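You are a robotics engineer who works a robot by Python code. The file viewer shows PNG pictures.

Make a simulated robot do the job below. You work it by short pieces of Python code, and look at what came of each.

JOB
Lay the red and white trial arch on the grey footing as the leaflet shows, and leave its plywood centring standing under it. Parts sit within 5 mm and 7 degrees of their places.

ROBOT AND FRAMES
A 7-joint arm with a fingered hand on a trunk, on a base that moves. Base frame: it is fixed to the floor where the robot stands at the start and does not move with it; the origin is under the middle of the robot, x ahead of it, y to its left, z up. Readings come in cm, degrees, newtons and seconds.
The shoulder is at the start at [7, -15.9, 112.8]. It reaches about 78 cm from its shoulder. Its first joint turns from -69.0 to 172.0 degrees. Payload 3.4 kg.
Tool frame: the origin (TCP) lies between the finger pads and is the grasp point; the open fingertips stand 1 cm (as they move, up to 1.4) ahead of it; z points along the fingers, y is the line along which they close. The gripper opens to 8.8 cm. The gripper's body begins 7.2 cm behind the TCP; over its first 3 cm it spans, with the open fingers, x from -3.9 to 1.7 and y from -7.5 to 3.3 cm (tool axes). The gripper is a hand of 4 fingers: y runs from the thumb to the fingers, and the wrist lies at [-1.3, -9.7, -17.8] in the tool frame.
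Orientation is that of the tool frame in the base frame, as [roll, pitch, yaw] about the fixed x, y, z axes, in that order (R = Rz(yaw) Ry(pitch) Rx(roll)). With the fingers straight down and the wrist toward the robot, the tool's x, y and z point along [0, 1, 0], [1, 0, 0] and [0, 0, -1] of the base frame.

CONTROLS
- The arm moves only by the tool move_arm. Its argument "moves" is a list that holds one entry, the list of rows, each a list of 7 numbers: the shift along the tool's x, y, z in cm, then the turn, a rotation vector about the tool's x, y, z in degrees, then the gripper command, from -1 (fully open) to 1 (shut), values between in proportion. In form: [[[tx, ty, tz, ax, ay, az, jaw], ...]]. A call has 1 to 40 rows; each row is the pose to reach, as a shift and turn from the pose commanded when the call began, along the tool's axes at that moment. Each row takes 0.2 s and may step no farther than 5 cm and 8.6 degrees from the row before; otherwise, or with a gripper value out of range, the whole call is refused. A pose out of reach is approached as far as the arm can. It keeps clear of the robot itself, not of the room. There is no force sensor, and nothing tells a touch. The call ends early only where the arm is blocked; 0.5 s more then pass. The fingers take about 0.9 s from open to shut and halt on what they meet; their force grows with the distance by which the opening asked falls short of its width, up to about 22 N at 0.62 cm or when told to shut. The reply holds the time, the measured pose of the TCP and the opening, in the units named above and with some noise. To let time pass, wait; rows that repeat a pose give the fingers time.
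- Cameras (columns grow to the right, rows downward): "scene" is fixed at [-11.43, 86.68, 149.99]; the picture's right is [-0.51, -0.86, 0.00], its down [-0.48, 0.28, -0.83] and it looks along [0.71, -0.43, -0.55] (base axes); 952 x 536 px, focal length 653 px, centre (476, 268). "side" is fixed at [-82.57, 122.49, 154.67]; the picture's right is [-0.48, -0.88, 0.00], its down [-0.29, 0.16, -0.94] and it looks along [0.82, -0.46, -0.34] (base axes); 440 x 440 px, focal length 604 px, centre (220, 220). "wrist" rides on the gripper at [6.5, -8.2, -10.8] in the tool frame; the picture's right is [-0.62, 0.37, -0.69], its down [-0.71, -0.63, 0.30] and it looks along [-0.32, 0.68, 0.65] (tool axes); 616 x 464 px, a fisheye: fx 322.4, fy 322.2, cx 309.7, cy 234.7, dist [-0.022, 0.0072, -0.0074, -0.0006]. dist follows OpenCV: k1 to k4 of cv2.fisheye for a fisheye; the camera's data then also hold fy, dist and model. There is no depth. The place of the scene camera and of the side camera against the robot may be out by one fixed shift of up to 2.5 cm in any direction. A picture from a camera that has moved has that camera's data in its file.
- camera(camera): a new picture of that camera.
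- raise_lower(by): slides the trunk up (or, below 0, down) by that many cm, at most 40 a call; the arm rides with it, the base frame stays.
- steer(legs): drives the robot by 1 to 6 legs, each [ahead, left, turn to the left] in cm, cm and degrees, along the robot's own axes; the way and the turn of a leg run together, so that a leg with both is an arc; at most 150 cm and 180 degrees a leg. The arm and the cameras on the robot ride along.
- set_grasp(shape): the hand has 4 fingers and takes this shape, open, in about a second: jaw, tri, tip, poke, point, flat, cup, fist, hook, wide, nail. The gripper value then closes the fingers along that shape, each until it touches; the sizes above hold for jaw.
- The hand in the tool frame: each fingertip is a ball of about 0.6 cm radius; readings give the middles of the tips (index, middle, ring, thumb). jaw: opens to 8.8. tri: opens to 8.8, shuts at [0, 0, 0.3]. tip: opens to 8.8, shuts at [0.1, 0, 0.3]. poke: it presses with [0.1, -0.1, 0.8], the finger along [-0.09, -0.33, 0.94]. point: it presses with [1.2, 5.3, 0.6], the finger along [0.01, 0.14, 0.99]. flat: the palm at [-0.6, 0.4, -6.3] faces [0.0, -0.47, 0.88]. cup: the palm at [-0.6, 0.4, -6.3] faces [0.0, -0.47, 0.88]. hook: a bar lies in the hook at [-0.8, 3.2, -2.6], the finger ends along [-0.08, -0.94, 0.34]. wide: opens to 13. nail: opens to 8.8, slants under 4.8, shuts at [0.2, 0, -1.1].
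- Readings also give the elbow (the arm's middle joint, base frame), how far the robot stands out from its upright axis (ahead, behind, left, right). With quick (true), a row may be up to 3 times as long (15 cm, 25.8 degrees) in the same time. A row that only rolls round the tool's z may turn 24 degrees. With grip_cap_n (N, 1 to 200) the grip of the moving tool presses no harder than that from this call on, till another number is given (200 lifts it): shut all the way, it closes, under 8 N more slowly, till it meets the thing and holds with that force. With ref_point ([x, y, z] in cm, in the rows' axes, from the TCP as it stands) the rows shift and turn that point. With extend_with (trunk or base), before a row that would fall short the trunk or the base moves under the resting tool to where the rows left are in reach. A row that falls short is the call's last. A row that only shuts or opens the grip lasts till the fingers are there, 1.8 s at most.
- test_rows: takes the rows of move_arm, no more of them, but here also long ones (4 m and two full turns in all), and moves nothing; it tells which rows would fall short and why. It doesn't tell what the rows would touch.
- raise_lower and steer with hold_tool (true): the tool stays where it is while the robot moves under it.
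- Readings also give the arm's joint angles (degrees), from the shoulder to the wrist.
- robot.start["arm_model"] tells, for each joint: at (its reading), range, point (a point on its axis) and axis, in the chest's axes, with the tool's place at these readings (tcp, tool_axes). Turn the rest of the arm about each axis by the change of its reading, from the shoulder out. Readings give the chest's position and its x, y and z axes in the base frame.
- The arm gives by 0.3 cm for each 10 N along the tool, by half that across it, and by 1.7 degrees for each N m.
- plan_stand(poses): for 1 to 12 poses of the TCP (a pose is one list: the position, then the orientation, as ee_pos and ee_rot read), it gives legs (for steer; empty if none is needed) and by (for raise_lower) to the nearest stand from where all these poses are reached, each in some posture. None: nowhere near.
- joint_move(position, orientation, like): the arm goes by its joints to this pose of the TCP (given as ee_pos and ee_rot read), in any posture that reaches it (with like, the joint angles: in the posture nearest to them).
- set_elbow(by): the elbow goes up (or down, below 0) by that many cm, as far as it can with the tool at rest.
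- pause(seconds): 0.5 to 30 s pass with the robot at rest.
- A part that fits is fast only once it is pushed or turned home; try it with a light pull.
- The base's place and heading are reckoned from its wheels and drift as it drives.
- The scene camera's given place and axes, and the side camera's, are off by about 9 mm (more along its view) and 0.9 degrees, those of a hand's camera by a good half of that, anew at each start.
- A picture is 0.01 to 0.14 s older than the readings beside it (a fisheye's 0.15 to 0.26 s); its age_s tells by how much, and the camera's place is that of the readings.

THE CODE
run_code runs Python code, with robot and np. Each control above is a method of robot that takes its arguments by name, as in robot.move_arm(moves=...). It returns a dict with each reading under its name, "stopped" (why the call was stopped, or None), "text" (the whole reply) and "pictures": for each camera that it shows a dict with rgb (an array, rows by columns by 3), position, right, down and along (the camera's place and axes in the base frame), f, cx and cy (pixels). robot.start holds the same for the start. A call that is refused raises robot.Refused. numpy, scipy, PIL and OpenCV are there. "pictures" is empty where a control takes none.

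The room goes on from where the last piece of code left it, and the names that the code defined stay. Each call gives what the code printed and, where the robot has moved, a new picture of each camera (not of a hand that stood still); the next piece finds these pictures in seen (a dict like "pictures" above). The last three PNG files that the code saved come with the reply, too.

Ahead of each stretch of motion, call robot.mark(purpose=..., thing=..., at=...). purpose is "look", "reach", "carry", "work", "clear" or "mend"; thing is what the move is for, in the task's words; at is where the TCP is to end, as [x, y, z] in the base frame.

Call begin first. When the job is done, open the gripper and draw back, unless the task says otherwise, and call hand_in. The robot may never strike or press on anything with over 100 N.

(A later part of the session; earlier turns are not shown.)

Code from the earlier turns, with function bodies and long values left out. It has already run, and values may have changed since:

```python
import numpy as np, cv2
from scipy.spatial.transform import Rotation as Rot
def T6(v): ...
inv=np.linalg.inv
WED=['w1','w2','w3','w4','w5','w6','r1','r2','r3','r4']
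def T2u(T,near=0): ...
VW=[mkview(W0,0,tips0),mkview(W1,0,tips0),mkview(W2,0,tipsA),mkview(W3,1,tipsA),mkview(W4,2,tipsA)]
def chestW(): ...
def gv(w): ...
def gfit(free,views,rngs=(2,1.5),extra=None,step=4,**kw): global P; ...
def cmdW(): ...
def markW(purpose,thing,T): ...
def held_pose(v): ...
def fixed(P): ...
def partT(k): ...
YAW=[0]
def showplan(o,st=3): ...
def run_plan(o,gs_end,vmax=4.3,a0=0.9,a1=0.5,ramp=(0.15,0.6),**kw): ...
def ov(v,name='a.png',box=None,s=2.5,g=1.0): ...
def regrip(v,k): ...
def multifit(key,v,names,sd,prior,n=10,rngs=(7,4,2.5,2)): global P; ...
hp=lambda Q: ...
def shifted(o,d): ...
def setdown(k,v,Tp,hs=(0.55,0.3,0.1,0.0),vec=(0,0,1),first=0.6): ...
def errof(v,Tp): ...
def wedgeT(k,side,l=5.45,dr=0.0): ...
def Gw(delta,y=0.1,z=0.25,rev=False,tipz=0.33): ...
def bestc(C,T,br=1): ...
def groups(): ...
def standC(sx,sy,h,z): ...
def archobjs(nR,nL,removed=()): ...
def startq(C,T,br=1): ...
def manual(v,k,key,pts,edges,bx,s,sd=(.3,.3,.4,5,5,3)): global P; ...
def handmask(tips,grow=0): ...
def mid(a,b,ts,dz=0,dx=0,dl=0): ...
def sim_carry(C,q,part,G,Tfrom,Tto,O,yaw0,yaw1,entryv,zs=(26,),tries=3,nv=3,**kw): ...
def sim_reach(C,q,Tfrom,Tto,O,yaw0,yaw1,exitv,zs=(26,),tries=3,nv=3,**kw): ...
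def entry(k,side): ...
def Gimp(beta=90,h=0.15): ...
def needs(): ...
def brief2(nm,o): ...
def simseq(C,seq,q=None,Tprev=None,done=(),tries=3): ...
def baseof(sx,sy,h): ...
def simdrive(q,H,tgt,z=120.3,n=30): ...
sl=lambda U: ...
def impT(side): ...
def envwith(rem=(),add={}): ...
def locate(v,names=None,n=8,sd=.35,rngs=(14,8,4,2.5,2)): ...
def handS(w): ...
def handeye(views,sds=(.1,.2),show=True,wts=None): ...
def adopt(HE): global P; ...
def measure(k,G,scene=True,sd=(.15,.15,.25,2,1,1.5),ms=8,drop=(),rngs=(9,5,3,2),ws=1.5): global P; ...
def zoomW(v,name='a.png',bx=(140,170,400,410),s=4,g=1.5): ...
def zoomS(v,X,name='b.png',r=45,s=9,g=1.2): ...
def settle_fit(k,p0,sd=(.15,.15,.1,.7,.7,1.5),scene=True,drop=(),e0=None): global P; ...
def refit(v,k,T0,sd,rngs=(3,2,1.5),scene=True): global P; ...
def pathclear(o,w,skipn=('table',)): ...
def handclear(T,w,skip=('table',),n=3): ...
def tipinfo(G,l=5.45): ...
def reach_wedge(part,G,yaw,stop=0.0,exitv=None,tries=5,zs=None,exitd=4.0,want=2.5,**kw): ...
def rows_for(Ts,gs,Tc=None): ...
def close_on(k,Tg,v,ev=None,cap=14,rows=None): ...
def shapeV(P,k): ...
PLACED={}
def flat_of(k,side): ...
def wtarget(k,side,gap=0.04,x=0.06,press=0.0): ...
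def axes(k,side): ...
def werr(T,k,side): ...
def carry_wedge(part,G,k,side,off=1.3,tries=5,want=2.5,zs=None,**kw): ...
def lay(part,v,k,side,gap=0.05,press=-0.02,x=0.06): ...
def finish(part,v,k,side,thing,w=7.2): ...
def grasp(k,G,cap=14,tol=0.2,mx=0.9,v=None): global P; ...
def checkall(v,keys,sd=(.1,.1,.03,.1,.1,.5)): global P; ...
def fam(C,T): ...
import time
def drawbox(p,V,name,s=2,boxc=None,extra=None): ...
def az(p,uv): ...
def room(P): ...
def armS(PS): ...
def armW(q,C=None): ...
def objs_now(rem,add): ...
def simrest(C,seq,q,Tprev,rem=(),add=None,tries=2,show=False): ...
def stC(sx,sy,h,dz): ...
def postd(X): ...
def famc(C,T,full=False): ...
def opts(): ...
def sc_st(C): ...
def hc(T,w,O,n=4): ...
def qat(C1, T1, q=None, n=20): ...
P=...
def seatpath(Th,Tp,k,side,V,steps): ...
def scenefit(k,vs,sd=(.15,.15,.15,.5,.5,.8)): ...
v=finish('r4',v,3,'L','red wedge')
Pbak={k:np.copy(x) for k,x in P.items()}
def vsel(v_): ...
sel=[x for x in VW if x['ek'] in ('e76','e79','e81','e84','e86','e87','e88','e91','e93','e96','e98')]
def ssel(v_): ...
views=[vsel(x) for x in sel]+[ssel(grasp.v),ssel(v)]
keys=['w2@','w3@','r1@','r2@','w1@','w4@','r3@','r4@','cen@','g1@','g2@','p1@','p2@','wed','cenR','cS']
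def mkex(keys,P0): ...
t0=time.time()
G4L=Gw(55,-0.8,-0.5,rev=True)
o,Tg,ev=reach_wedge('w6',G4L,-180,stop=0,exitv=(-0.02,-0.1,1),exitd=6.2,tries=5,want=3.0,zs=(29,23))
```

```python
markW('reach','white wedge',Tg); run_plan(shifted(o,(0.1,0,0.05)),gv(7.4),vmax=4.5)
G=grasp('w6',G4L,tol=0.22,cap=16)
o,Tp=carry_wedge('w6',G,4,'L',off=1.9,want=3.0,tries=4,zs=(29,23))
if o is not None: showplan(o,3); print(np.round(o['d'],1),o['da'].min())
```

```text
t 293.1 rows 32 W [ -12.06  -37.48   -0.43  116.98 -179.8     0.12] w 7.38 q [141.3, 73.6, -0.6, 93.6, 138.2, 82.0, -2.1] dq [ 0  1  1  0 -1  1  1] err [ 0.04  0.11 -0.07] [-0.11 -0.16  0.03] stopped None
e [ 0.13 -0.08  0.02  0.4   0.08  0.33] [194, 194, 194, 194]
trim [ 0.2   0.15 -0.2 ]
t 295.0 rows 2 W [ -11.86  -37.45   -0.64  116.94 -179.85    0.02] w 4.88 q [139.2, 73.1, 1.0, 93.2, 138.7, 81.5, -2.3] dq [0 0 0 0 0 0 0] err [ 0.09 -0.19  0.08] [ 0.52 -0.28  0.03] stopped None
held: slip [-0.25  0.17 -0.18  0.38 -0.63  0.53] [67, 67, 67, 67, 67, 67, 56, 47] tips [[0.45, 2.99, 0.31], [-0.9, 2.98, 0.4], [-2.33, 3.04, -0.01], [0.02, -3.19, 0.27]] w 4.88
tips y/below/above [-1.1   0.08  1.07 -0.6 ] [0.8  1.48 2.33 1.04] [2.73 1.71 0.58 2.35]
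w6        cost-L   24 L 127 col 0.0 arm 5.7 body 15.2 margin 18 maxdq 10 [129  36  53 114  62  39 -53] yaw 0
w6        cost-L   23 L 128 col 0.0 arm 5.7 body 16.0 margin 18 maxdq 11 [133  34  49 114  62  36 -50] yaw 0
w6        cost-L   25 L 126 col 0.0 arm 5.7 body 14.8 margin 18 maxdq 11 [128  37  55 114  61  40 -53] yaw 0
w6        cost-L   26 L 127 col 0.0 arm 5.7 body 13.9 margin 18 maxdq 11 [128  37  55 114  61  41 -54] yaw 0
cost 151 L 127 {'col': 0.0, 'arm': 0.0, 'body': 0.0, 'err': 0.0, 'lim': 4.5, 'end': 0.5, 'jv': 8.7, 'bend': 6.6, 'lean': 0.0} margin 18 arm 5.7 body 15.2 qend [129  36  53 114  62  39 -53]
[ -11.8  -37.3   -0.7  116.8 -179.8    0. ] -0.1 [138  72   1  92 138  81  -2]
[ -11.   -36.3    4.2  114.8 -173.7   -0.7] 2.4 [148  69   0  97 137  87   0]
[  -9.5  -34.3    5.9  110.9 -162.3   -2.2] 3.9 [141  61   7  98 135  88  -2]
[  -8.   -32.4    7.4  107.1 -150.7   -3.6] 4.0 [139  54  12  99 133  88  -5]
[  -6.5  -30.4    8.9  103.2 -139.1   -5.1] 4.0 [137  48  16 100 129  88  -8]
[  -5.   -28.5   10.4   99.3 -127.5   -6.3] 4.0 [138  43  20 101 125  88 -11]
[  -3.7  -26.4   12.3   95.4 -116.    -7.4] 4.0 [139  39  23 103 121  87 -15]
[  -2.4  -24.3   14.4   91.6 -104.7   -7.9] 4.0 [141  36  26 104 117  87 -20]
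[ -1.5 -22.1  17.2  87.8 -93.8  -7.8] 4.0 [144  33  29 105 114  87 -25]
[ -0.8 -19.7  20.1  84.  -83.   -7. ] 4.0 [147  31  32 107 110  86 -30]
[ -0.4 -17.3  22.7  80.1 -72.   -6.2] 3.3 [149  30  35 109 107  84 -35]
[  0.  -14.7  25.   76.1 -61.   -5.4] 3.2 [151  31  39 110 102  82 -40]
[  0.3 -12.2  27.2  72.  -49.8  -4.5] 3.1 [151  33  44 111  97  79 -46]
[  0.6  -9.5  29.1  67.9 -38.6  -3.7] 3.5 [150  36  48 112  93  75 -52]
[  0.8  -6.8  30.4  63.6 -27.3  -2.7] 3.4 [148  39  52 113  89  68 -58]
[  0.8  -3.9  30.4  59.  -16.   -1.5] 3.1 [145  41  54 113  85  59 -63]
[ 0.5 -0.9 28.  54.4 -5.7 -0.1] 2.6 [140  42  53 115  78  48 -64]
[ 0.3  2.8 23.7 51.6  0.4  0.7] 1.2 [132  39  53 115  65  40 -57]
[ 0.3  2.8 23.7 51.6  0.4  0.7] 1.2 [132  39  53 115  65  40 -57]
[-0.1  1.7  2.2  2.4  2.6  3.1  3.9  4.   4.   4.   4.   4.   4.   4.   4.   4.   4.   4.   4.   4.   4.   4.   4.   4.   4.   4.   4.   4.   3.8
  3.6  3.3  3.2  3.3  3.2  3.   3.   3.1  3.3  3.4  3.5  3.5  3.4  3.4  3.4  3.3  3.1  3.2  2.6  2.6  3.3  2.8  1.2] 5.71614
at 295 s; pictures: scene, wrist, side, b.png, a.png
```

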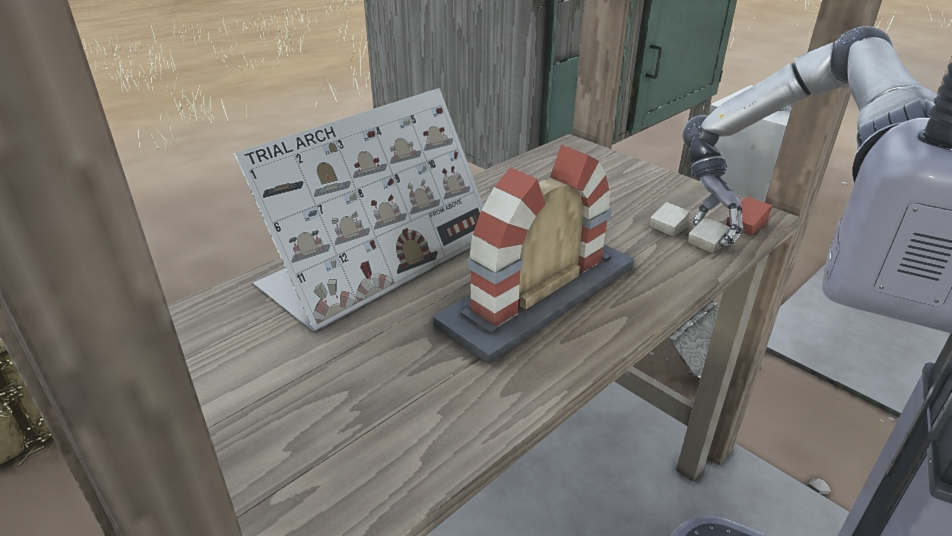

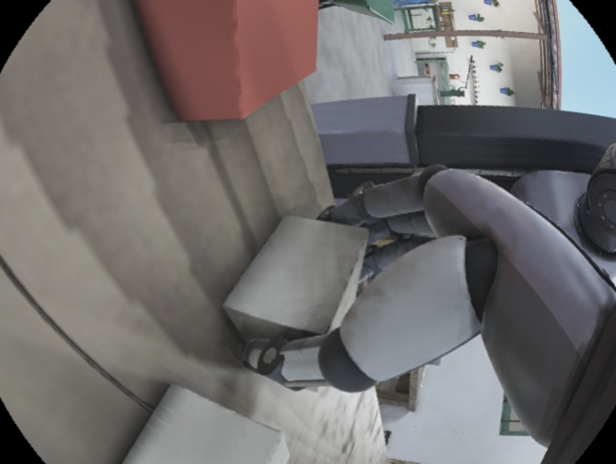

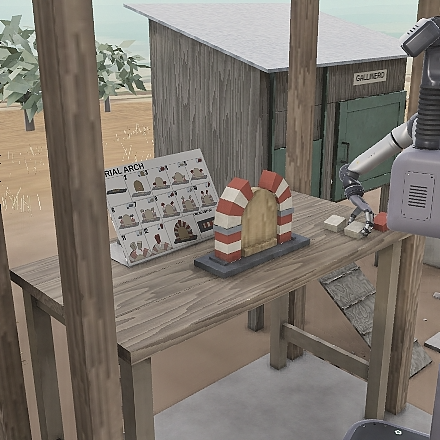

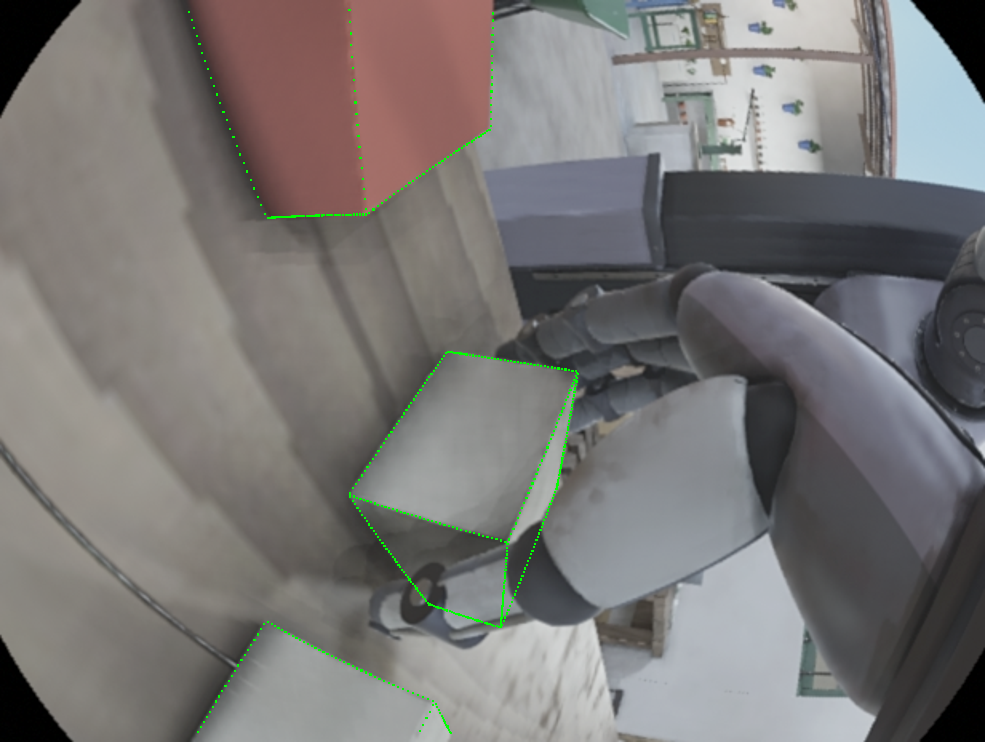

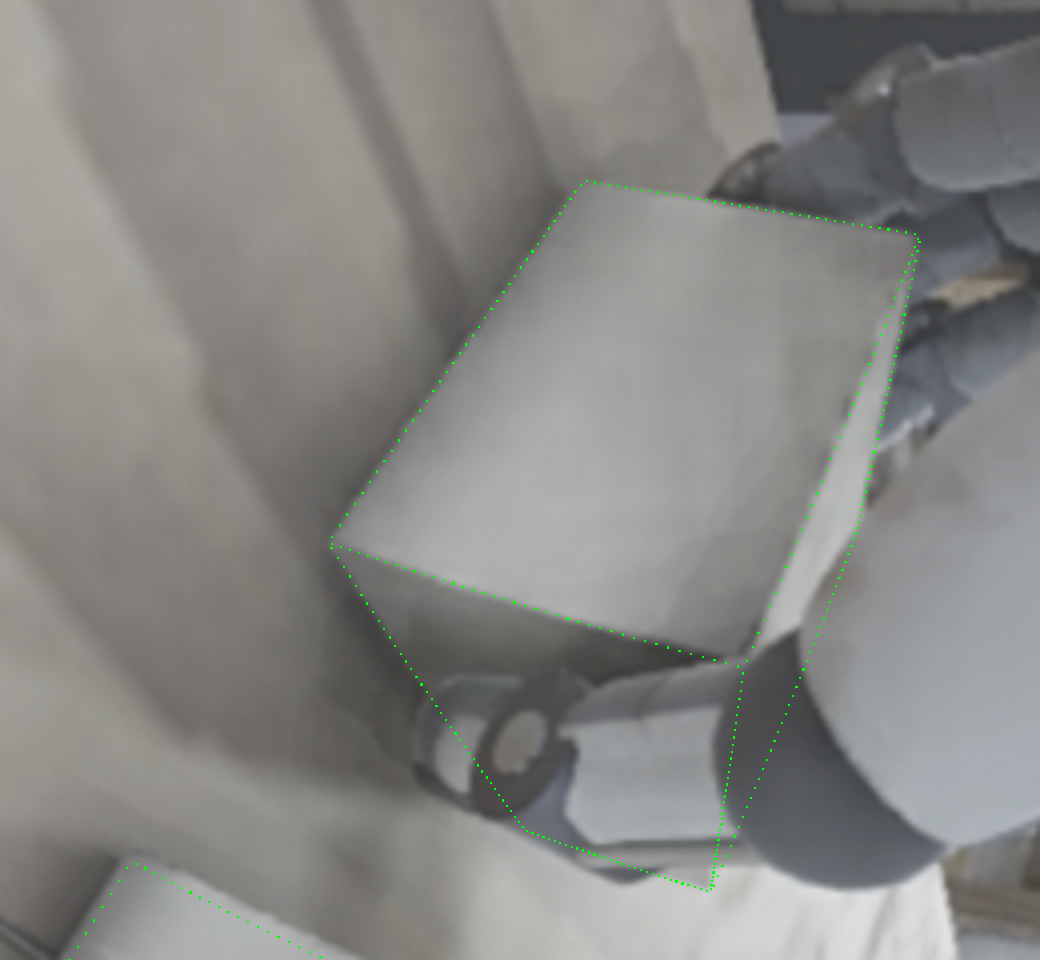

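```python
markW('carry','white wedge',Tp@G); run_plan(o,None,vmax=4.5,a0=0.6)
v=measure('w6',G,sd=(.15,.2,.25,3,1,1.5)); print(werr(held_pose(v),4,'L')); print('tips',*tipinfo(regrip(v,'w6'))); zoomW(v); zoomS(v,Tp[:3,3])
```

```text
t 302.0 rows 33 W [ 0.43  2.64 23.71 51.46  0.24  0.86] w 4.73 q [136.8, 36.7, 48.7, 115.5, 66.1, 36.5, -53.9] dq [ 3 -1 -3  0  0 -2  2] err [-0.16  0.13 -0.12] [-0.21  0.12  0.07] stopped None
wrist [   0.13    2.     23.09    0.33  108.17 -143.78] e [ 0.06 -0.03 -0.14  0.05 -0.15 -0.13] slip [-0.01 -0.07  0.05  0.13 -0.1  -0.05] [90, 90, 90, 90, 90, 90, 90, 57] [631, 631, 631, 630, 630]
fit [(1162, 0.25), (128, 0.17), (35, 0.34)]
both  [   0.16    2.02   23.04    0.88  108.5  -143.51] sd [0.01 0.01 0.01 0.2  0.14 0.13]
off bed 1.83, off centring 1.13, x 0.16, rot [ 0.5 -0.5 -0.3], from nominal [ 0.16 -1.12  1.55]
tips [-1.19 -0.02  0.96 -0.72] [0.87 1.56 2.41 1.15] [2.69 1.66 0.53 2.27]
at 302 s; pictures: scene, wrist, side, a.png, b.png
```

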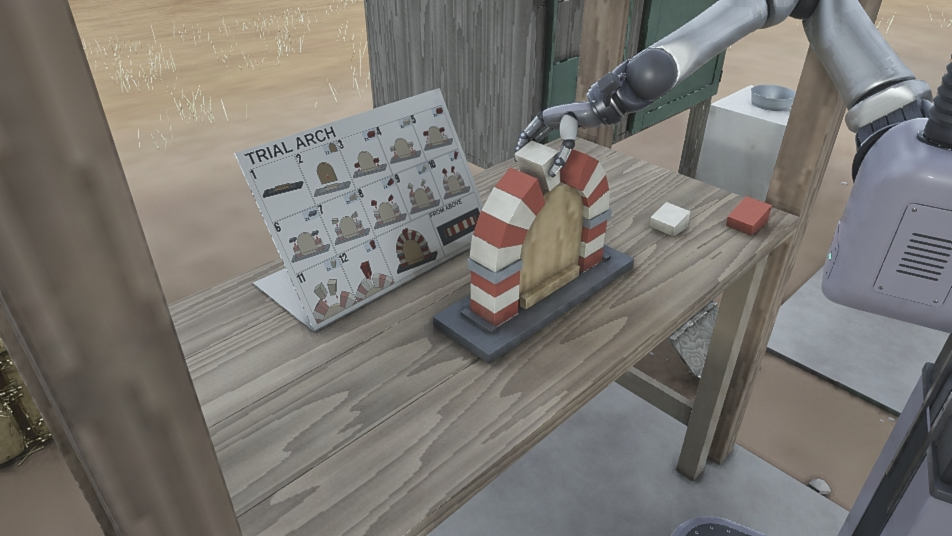

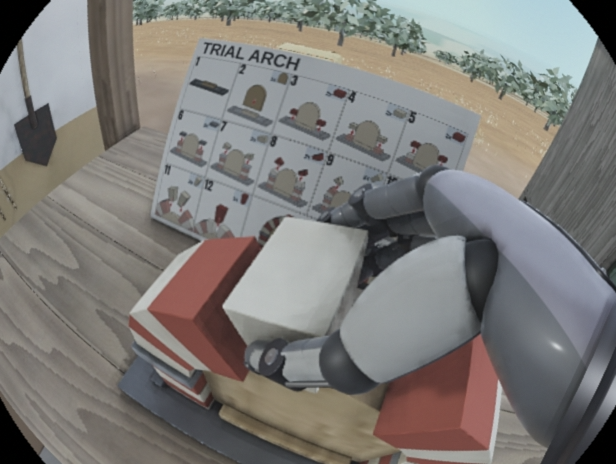

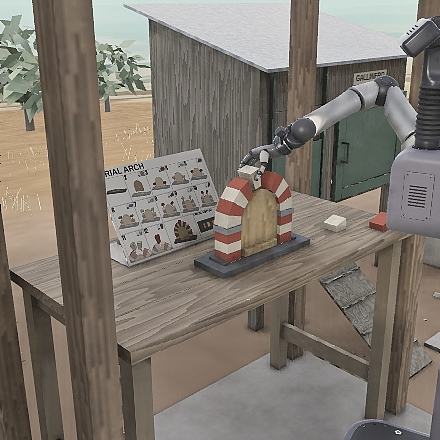

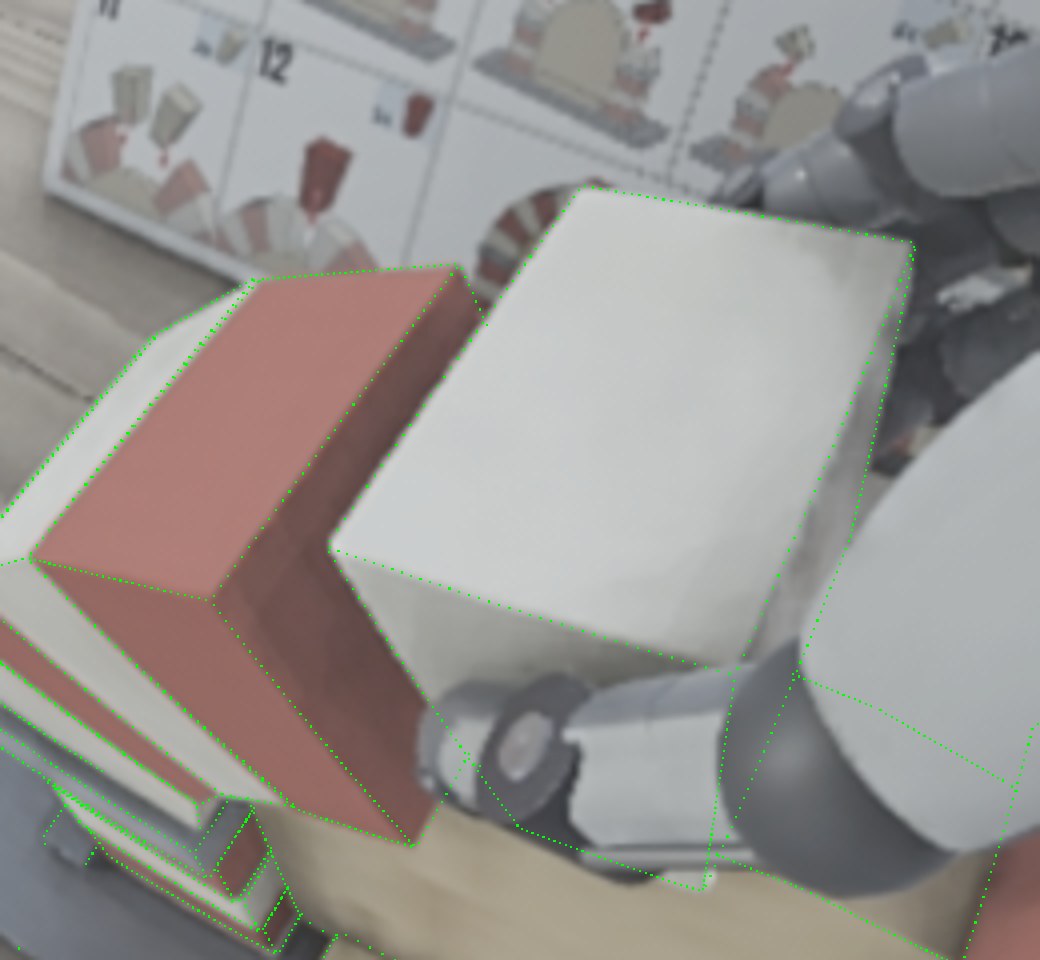

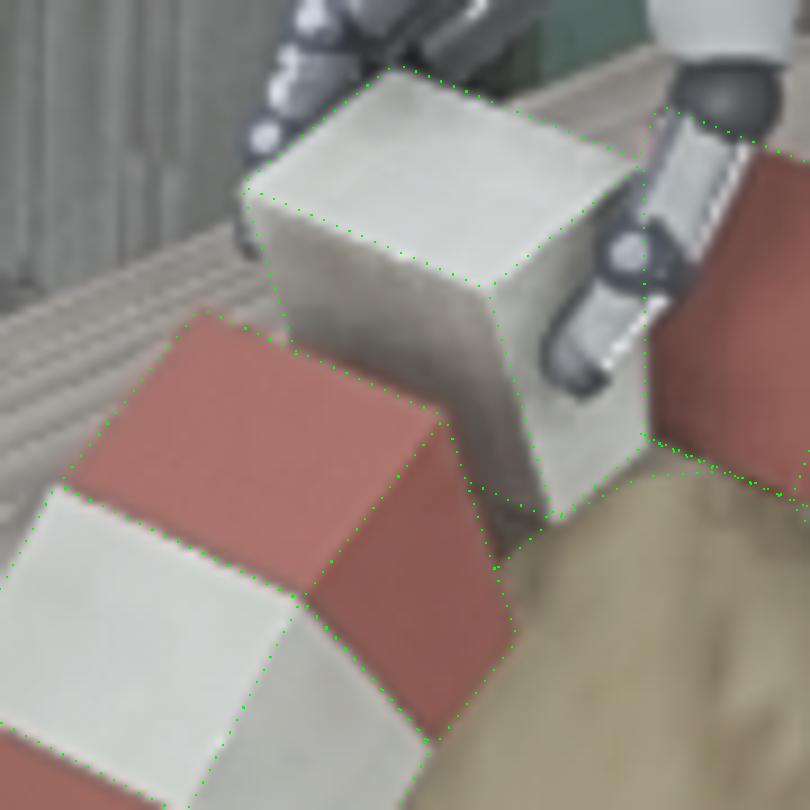

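```python
G,Tp=lay('w6',v,4,'L',gap=0.0,x=-0.03,press=0.0)
v=measure('w6',G,sd=(.08,.08,.1,1.2,.8,1),ms=3,rngs=(4,2.5,2)); print(werr(held_pose(v),4,'L')); zoomW(v); zoomS(v,Tp[:3,3])
```

```text
t 303.3 rows 6 W [ 0.24  3.86 22.32 51.93  0.72  0.28] w 4.73 q [134.2, 34.0, 49.1, 114.2, 64.3, 36.5, -51.5] dq [0 0 0 0 0 0 0] err [-0.01  0.05 -0.07] [0.07 0.05 0.05] stopped None
wrist [  -0.06    3.3    21.55   -0.36  107.71 -144.2 ] e [-0.03  0.02 -0.01 -0.08 -0.2   0.02] slip [-0.02  0.04 -0.04 -0.28  0.01 -0.06] [92, 92, 83] [600, 600, 599, 599, 258]
fit [(1092, 0.26), (124, 0.09), (23, 0.08)]
both  [  -0.07    3.3    21.55    0.44 -107.65  144.23] sd [0.01 0.01 0.01 0.17 0.13 0.12]
off bed 0.04, off centring 0.07, x -0.07, rot [-0.2  0.2  0.2], from nominal [-0.07  0.17  0.06]
at 303 s; pictures: scene, wrist, side, a.png, b.png
```

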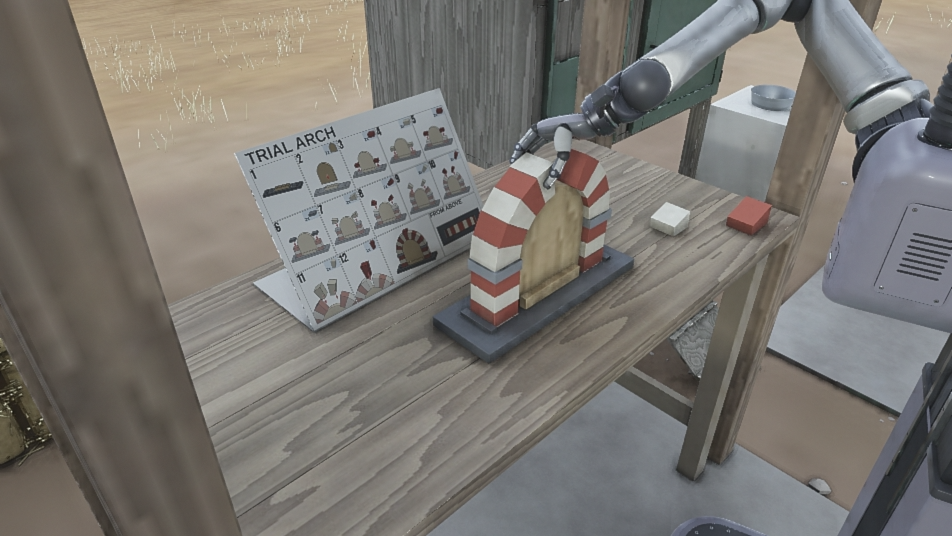

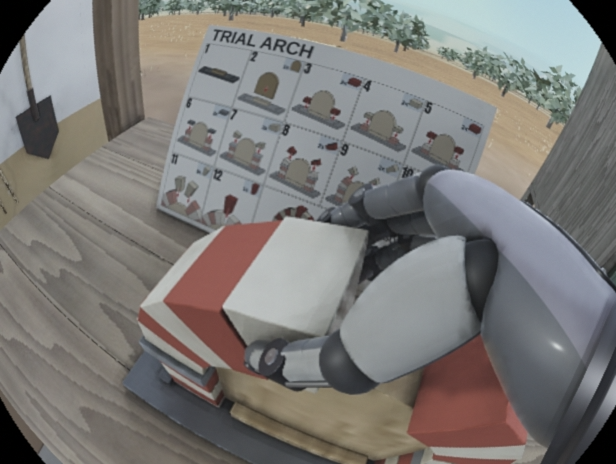

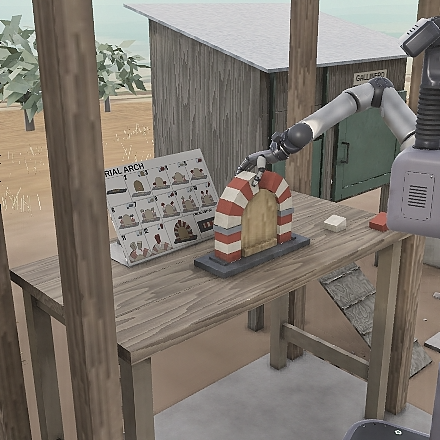

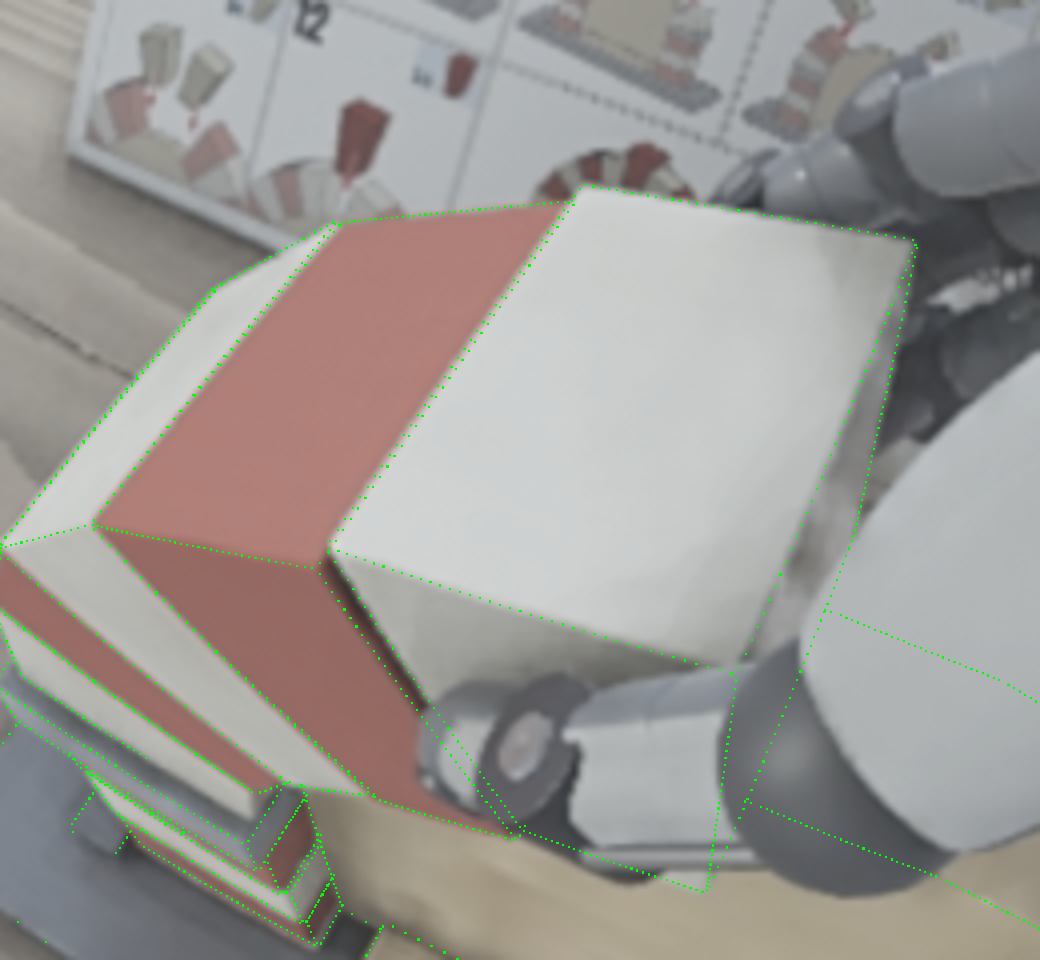

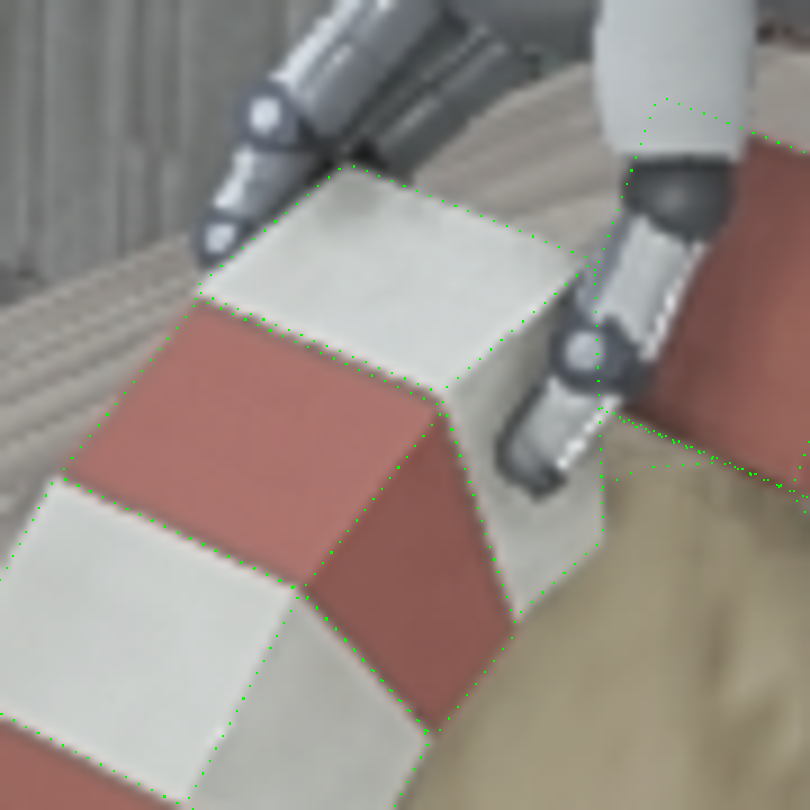

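```python
v=finish('w6',v,4,'L','white wedge'); checkall(v,['w6','r4','w4','r3','cen'],sd=(.15,.15,.15,.3,.3,.8))
for d in (46,50,54,58,62):
    G_=Gw(d,-0.1,0.42); Tq=wedgeT(4,'R')@G_; print(d,np.round(T2u(partT('w5')@G_)[3]),np.round(T2u(Tq)[3]),tipinfo(G_),handclear(Tq,5.5,n=6),famc(chestW(),partT('w5')@G_,True)[:2],famc(chestW(),Tq,True)[:2])
```

```text
t 304.4 rows 1 W [ 0.02  4.06 21.99 52.1   0.8   0.15] w 7.27 q [134.0, 33.9, 49.1, 114.2, 64.1, 36.4, -51.3] dq [0 0 0 0 0 0 0] err [-0.08 -0.15  0.33] [-0.03 -0.26  0.01] stopped None
fit [(1127, 0.24), (131, 0.16), (36, 0.1)]
placed w6 [  -0.12    3.28   21.46   -0.24 -107.17  144.68] moved [-0.42 -0.39 -0.2 ] [-0.05 -0.02 -0.09] e [ 0.08 -0.09  0.07 -0.04 -0.18  0.01]
tool [ 0.13  4.07 22.   51.99  0.9   0.05]
free : off bed 0.03, off centring -0.02, x -0.12, rot [-0.6 -0.2 -0.1], from nominal [-0.12  0.14 -0.02]
fit [(1115, 0.24), (132, 0.15), (36, 0.07)]
tied : off bed 0.02, off centring -0.02, x -0.12, rot [-0.1 -0.1 -0. ], from nominal [-0.12  0.15 -0.03]
{'w6': array([-0.  , -0.01,  0.01]), 'r4': array([ 0.01,  0.02, -0.03]), 'w4': array([ 0.01,  0.02, -0.04]), 'r3': array([0.  , 0.01, 0.03]), 'cen': array([-0.01, -0.  ,  0.03])}
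46 54.0 120.0 (array([ 0.24, -0.82, -1.97, -0.12]), array([2.36, 1.52, 0.89, 2.07]), array([0.78, 1.93, 2.89, 1.18])) [(8, 0.31, 'r3'), (4, 0.9, 'r3'), (2, 0.99, 'w6'), (12, 1.2, 'r3'), (0, 1.5, 'cen'), (9, 1.55, 'r3')] (3, array([ 136,  129,   38,  109,   88,   45, -168], dtype=int32)) (27, array([ 132,    7,   52,   90,   93,   87, -103], dtype=int32))
50 58.0 124.0 (array([ 0.26, -0.86, -2.06, -0.12]), array([2.33, 1.58, 1.04, 2.07]), array([0.8 , 1.88, 2.77, 1.18])) [(8, 0.38, 'r3'), (2, 0.73, 'w6'), (4, 0.93, 'r3'), (12, 1.19, 'r3'), (3, 1.27, 'w6'), (15, 1.41, 'w6')] (9, array([ 121,  119,   42,  112,   89,   33, -162], dtype=int32)) (25, array([ 131,    4,   51,   87,   93,   89, -105], dtype=int32))
54 62.0 128.0 (array([ 0.29, -0.9 , -2.15, -0.12]), array([2.3 , 1.64, 1.19, 2.07]), array([0.83, 1.83, 2.64, 1.18])) [(8, 0.47, 'r3'), (2, 0.5, 'w6'), (4, 0.97, 'r3'), (3, 0.98, 'w6'), (15, 1.11, 'w6'), (12, 1.18, 'r3')] (18, array([  79,  107,   69,  114,   91,   16, -153], dtype=int32)) (23, array([ 130,    2,   50,   85,   93,   91, -108], dtype=int32))
58 66.0 132.0 (array([ 0.31, -0.93, -2.22, -0.12]), array([2.27, 1.7 , 1.35, 2.07]), array([0.85, 1.78, 2.5 , 1.18])) [(2, 0.28, 'w6'), (8, 0.56, 'r3'), (3, 0.72, 'w6'), (15, 0.83, 'w6'), (4, 1.01, 'r3'), (12, 1.17, 'r3')] (27, array([  95,  109,   58,  116,   76,   24, -144], dtype=int32)) (20, array([ 129,    0,   49,   83,   93,   94, -110], dtype=int32))
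62 70.0 136.0 (array([ 0.33, -0.96, -2.29, -0.11]), array([2.24, 1.76, 1.51, 2.07]), array([0.88, 1.73, 2.36, 1.18])) [(2, 0.09, 'w6'), (3, 0.44, 'w6'), (15, 0.58, 'w6'), (8, 0.67, 'r3'), (4, 1.06, 'r3'), (14, 1.11, 'w6')] (29, array([  95,  109,   59,  118,   67,   27, -136], dtype=int32)) (18, array([ 128,   -3,   48,   81,   93,   96, -112], dtype=int32))
at 304 s; pictures: scene, wrist, side, a.png, b.png
```

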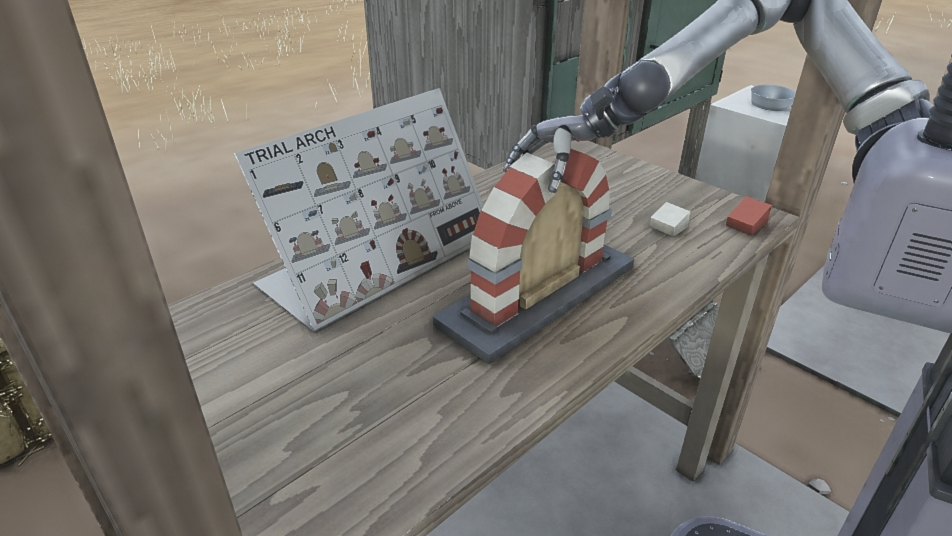

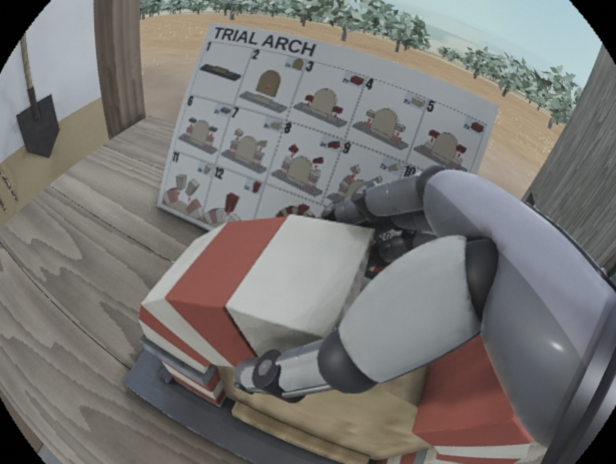

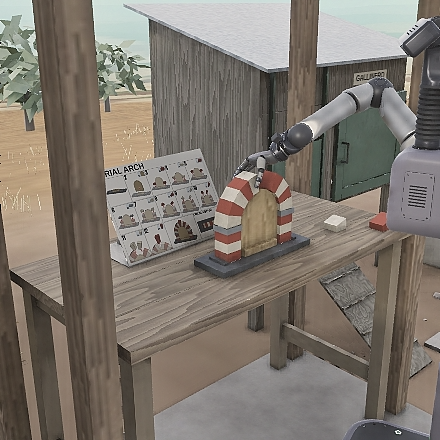

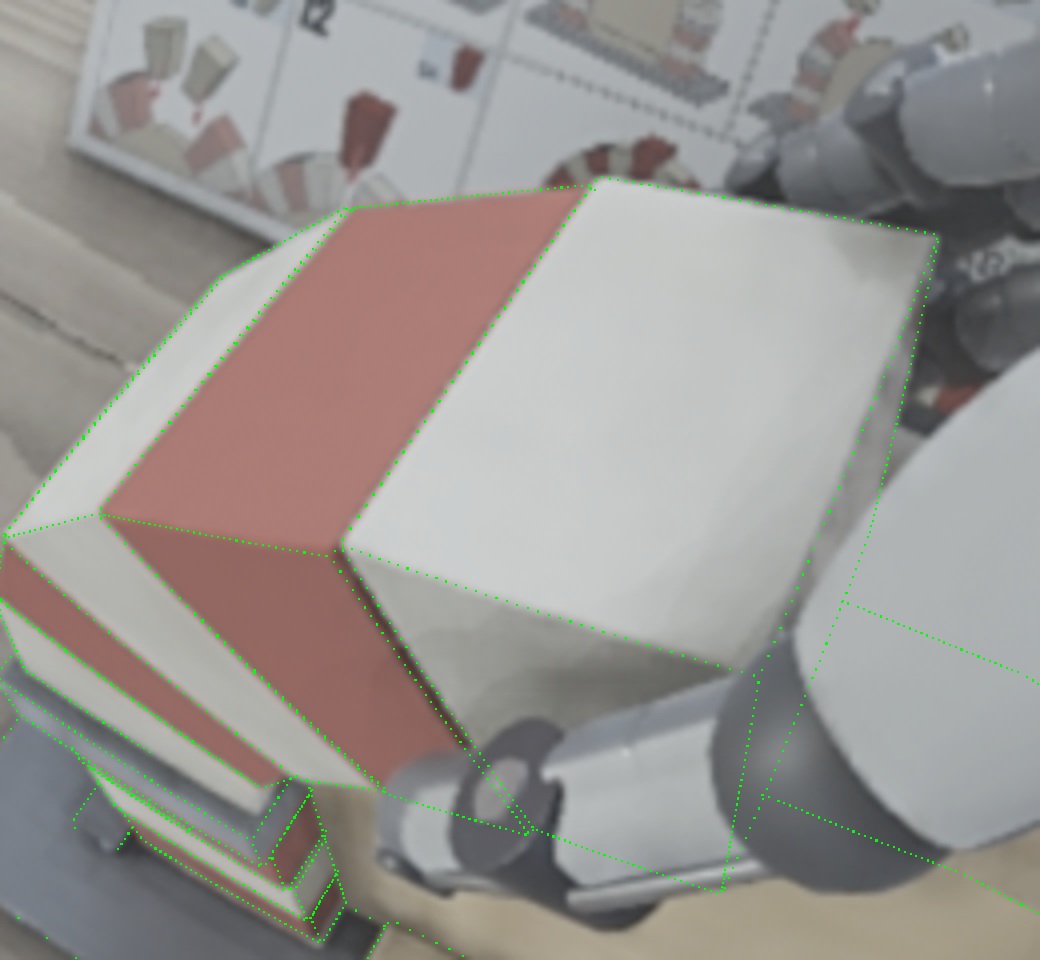

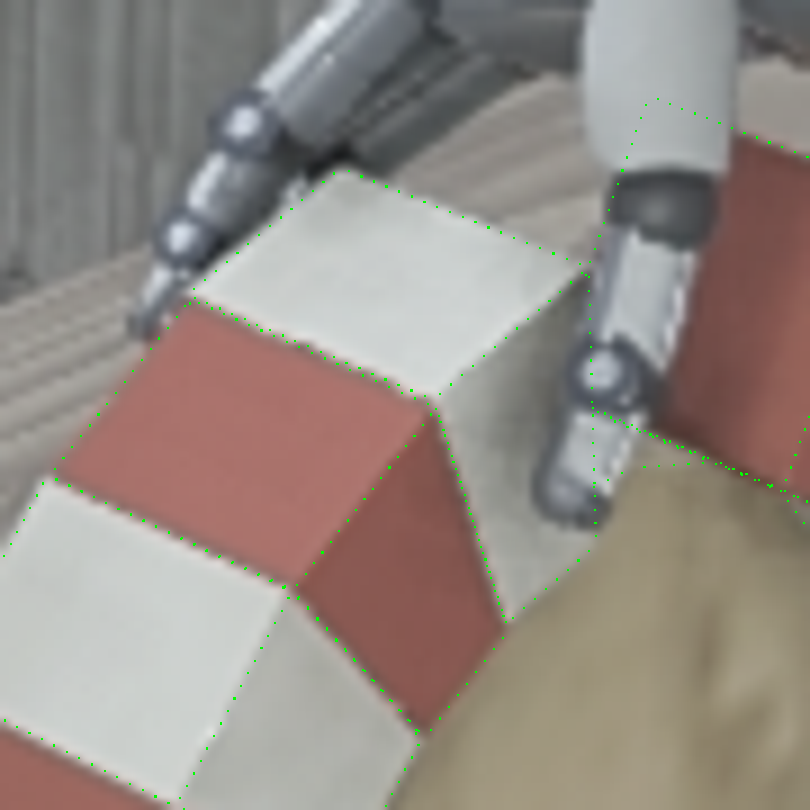

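```python
G4R=Gw(53,-0.15,0.27); print(tipinfo(G4R),handclear(wedgeT(4,'R')@G4R,5.5,n=5))
YAW[0]=T2u(cmdW())[4]
o,Tg,ev=reach_wedge('w5',G4R,0,stop=0,exitv=(-0.01,-0.25,1),exitd=5.8,tries=5,want=3.0,zs=(28,22))
if o is not None: showplan(o,2); print(np.round(o['da'],1)); pc=pathclear(o,7.3); print(pc)
```

```text
(array([ 0.23, -0.94, -2.18, -0.17]), array([2.17, 1.48, 1.01, 1.92]), array([0.98, 2.  , 2.83, 1.34])) [(8, 0.36, 'r3'), (2, 0.69, 'w6'), (4, 0.84, 'r3'), (3, 1.03, 'w6'), (12, 1.04, 'r3')]
w5        cost-L   40 L  65 col 0.0 arm 5.4 body 17.2 margin 12 maxdq 10 [ 122  119   42  113   82   35 -158] yaw 0
w5        cost-L   41 L  66 col 0.0 arm 5.4 body 17.2 margin 12 maxdq 10 [ 123  120   41  113   82   36 -158] yaw 0
w5        cost-L   42 L  65 col 0.0 arm 5.4 body 17.3 margin 12 maxdq 10 [ 122  119   42  113   82   35 -158] yaw 0
w5        cost-L   42 L  65 col 0.0 arm 5.4 body 17.4 margin 12 maxdq 10 [ 122  120   41  113   82   35 -158] yaw 0
w5        cost-L   43 L  65 col 0.0 arm 5.4 body 17.3 margin 12 maxdq 10 [ 123  120   41  113   82   36 -158] yaw 0
cost 105 L 65 {'col': 0.0, 'arm': 0.0, 'body': 0.0, 'err': 0.0, 'lim': 4.3, 'end': 10.9, 'jv': 7.5, 'bend': 10.3, 'lean': 0.0} margin 13 arm 5.4 body 17.2 qend [ 122  119   42  113   82   35 -158]
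[ 0.1  4.1 22.1 52.1  0.7  0.2] 0.5 [134  33  49 114  64  36 -51]
[ 0.1  2.8 26.9 52.   0.8  0.2] 1.4 [141  36  49 113  78  36 -63]
[ 1.8 -0.6 28.6 49.9  4.3 -2. ] 3.6 [141  44  48 110  91  34 -83]
[ 3.4 -4.6 28.2 47.8  7.6 -3.4] 3.6 [ 139   53   50  108  101   34 -102]
[ 4.4 -8.8 26.2 46.1  9.7 -3.5] 3.2 [ 135   62   50  107  107   34 -116]
[  5.  -12.8  23.6  44.9  10.9  -3. ] 3.6 [ 132   70   50  107  111   34 -128]
[  5.1 -16.9  20.8  44.7  10.7  -2.4] 4.0 [ 130   78   49  107  112   34 -137]
[  4.5 -20.6  17.8  45.6   8.8  -1.6] 4.0 [ 130   86   47  109  108   35 -141]
[  3.4 -24.   15.   47.7   6.1  -1. ] 4.0 [ 130   94   47  112  100   37 -141]
[  1.9 -27.5  12.4  50.4   4.   -0.6] 4.0 [ 129  103   48  114   95   40 -143]
[  0.4 -31.1  10.1  53.8   2.4  -0.3] 4.0 [ 126  110   49  116   91   43 -148]
[ -1.3 -34.5   7.8  57.5   1.2  -0.2] 4.0 [ 124  117   52  116   88   45 -153]
[ -2.9 -37.6   4.9  60.9   0.   -0. ] 1.5 [ 121  121   52  116   86   44 -158]
[ -3.  -36.7   0.1  61.2  -0.   -0. ] -0.2 [ 122  119   42  113   82   35 -158]
[ -3.  -36.7   0.1  61.2  -0.   -0. ] -0.2 [ 122  119   42  113   82   35 -158]
[6.  6.  6.  6.  6.  6.  6.  6.  6.  6.  6.  6.  5.7 5.4 5.5 6.  6.  6.  6.  6.  6.  6.  6.  6.  6.  6.  6. ]
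[(0.5, 'w6', 14), (0.6, 'w6', 12), (1.3, 'w6', 8), (2.4, 'w6', 12), (3.6, 'w6', 12), (4.0, '', 0), (3.6, 'r3', 12), (3.0, 'r3', 12), (3.2, 'r3', 12), (3.1, 'w1', 12), (3.6, 'r3', 12), (4.0, '', 0), (4.0, '', 0), (4.0, '', 0), (4.0, '', 0), (4.0, '', 0), (4.0, '', 0), (4.0, '', 0), (4.0, '', 0), (4.0, '', 0), (4.0, '', 0), (4.0, '', 0), (4.0, '', 0), (3.2, 'w5', 8), (1.5, 'w5', 8), (0.8, 'w5', 4), (0.5, 'w5', 6)]
at 304 s; pictures: scene, wrist, side
```

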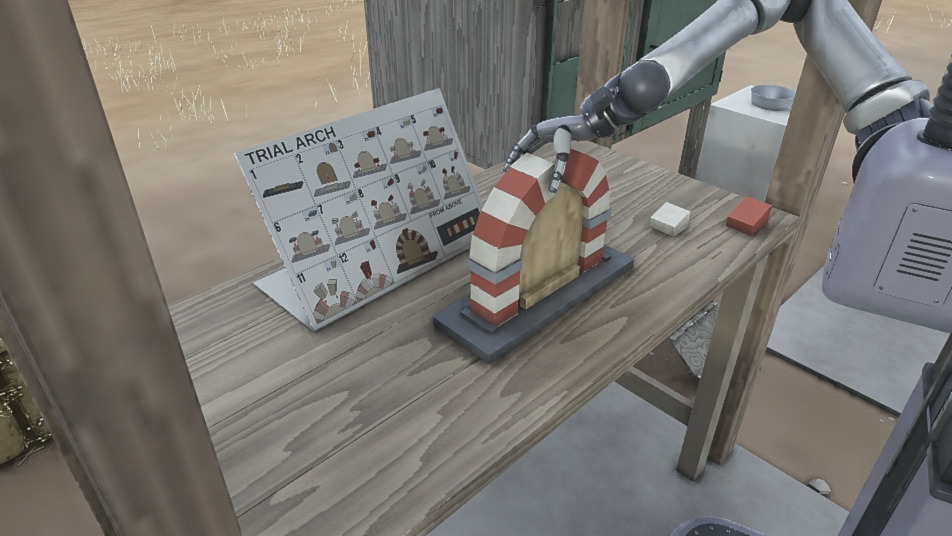

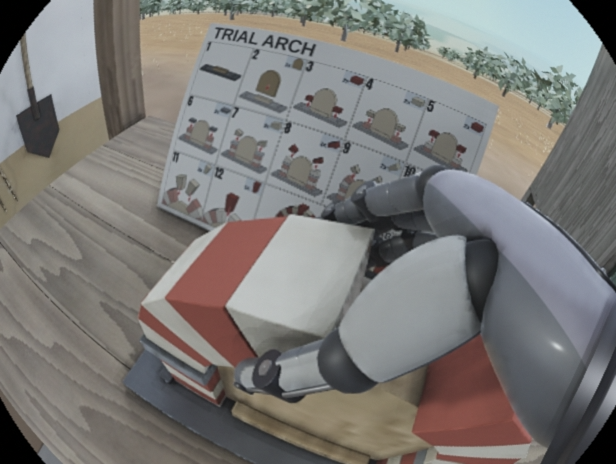

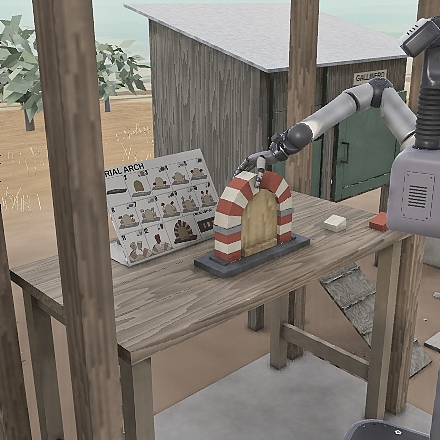

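```python
markW('reach','white wedge',Tg); run_plan(shifted(o,(-0.05,-0.05,0.05)),gv(7.4),vmax=4.5)
G=grasp('w5',G4R,tol=0.18,cap=16)
print(handclear(wedgeT(4,'R')@G,5.5,skip=('table','w5'),n=5))
```

```text
t 309.8 rows 21 W [ -3.09 -36.8    0.1   60.98   0.08  -0.09] w 7.4 q [120.8, 118.7, 42.4, 113.6, 83.2, 34.1, -157.9] dq [-2 -1  0  0  0 -1  0] err [-0.11  0.    0.04] [ 0.14  0.21 -0.07] stopped None
e [ 0.07 -0.09 -0.02 -0.13 -0.26  0.1 ] [198, 198, 198, 198]
trim [ 0.03  0.11 -0.02]
t 311.5 rows 1 W [ -3.07 -36.8    0.1   60.98   0.1   -0.1 ] w 5.0 q [120.9, 118.7, 42.3, 113.5, 83.3, 34.1, -157.9] dq [ 0  0  0  0 -1  0  0] err [-0.05  0.    0.04] [-0.22 -0.19 -0.08] stopped None
held: slip [ 0.23  0.13 -0.08 -0.46  0.03  0.99] [88, 88, 88, 88, 88, 88, 88, 88] tips [[0.52, 3.07, 0.33], [-0.96, 3.1, 0.39], [-2.34, 3.11, 0.0], [-0.04, -3.19, 0.3]] w 5.0
tips y/below/above [ 0.32 -0.85 -2.09 -0.21] [2.07 1.38 0.91 1.88] [1.06 2.08 2.9  1.4 ]
[(8, 0.51, 'r3'), (2, 0.86, 'w6'), (4, 0.89, 'r3'), (3, 0.95, 'w6'), (12, 0.96, 'r3')]
at 312 s; pictures: scene, wrist, side, b.png, a.png
```

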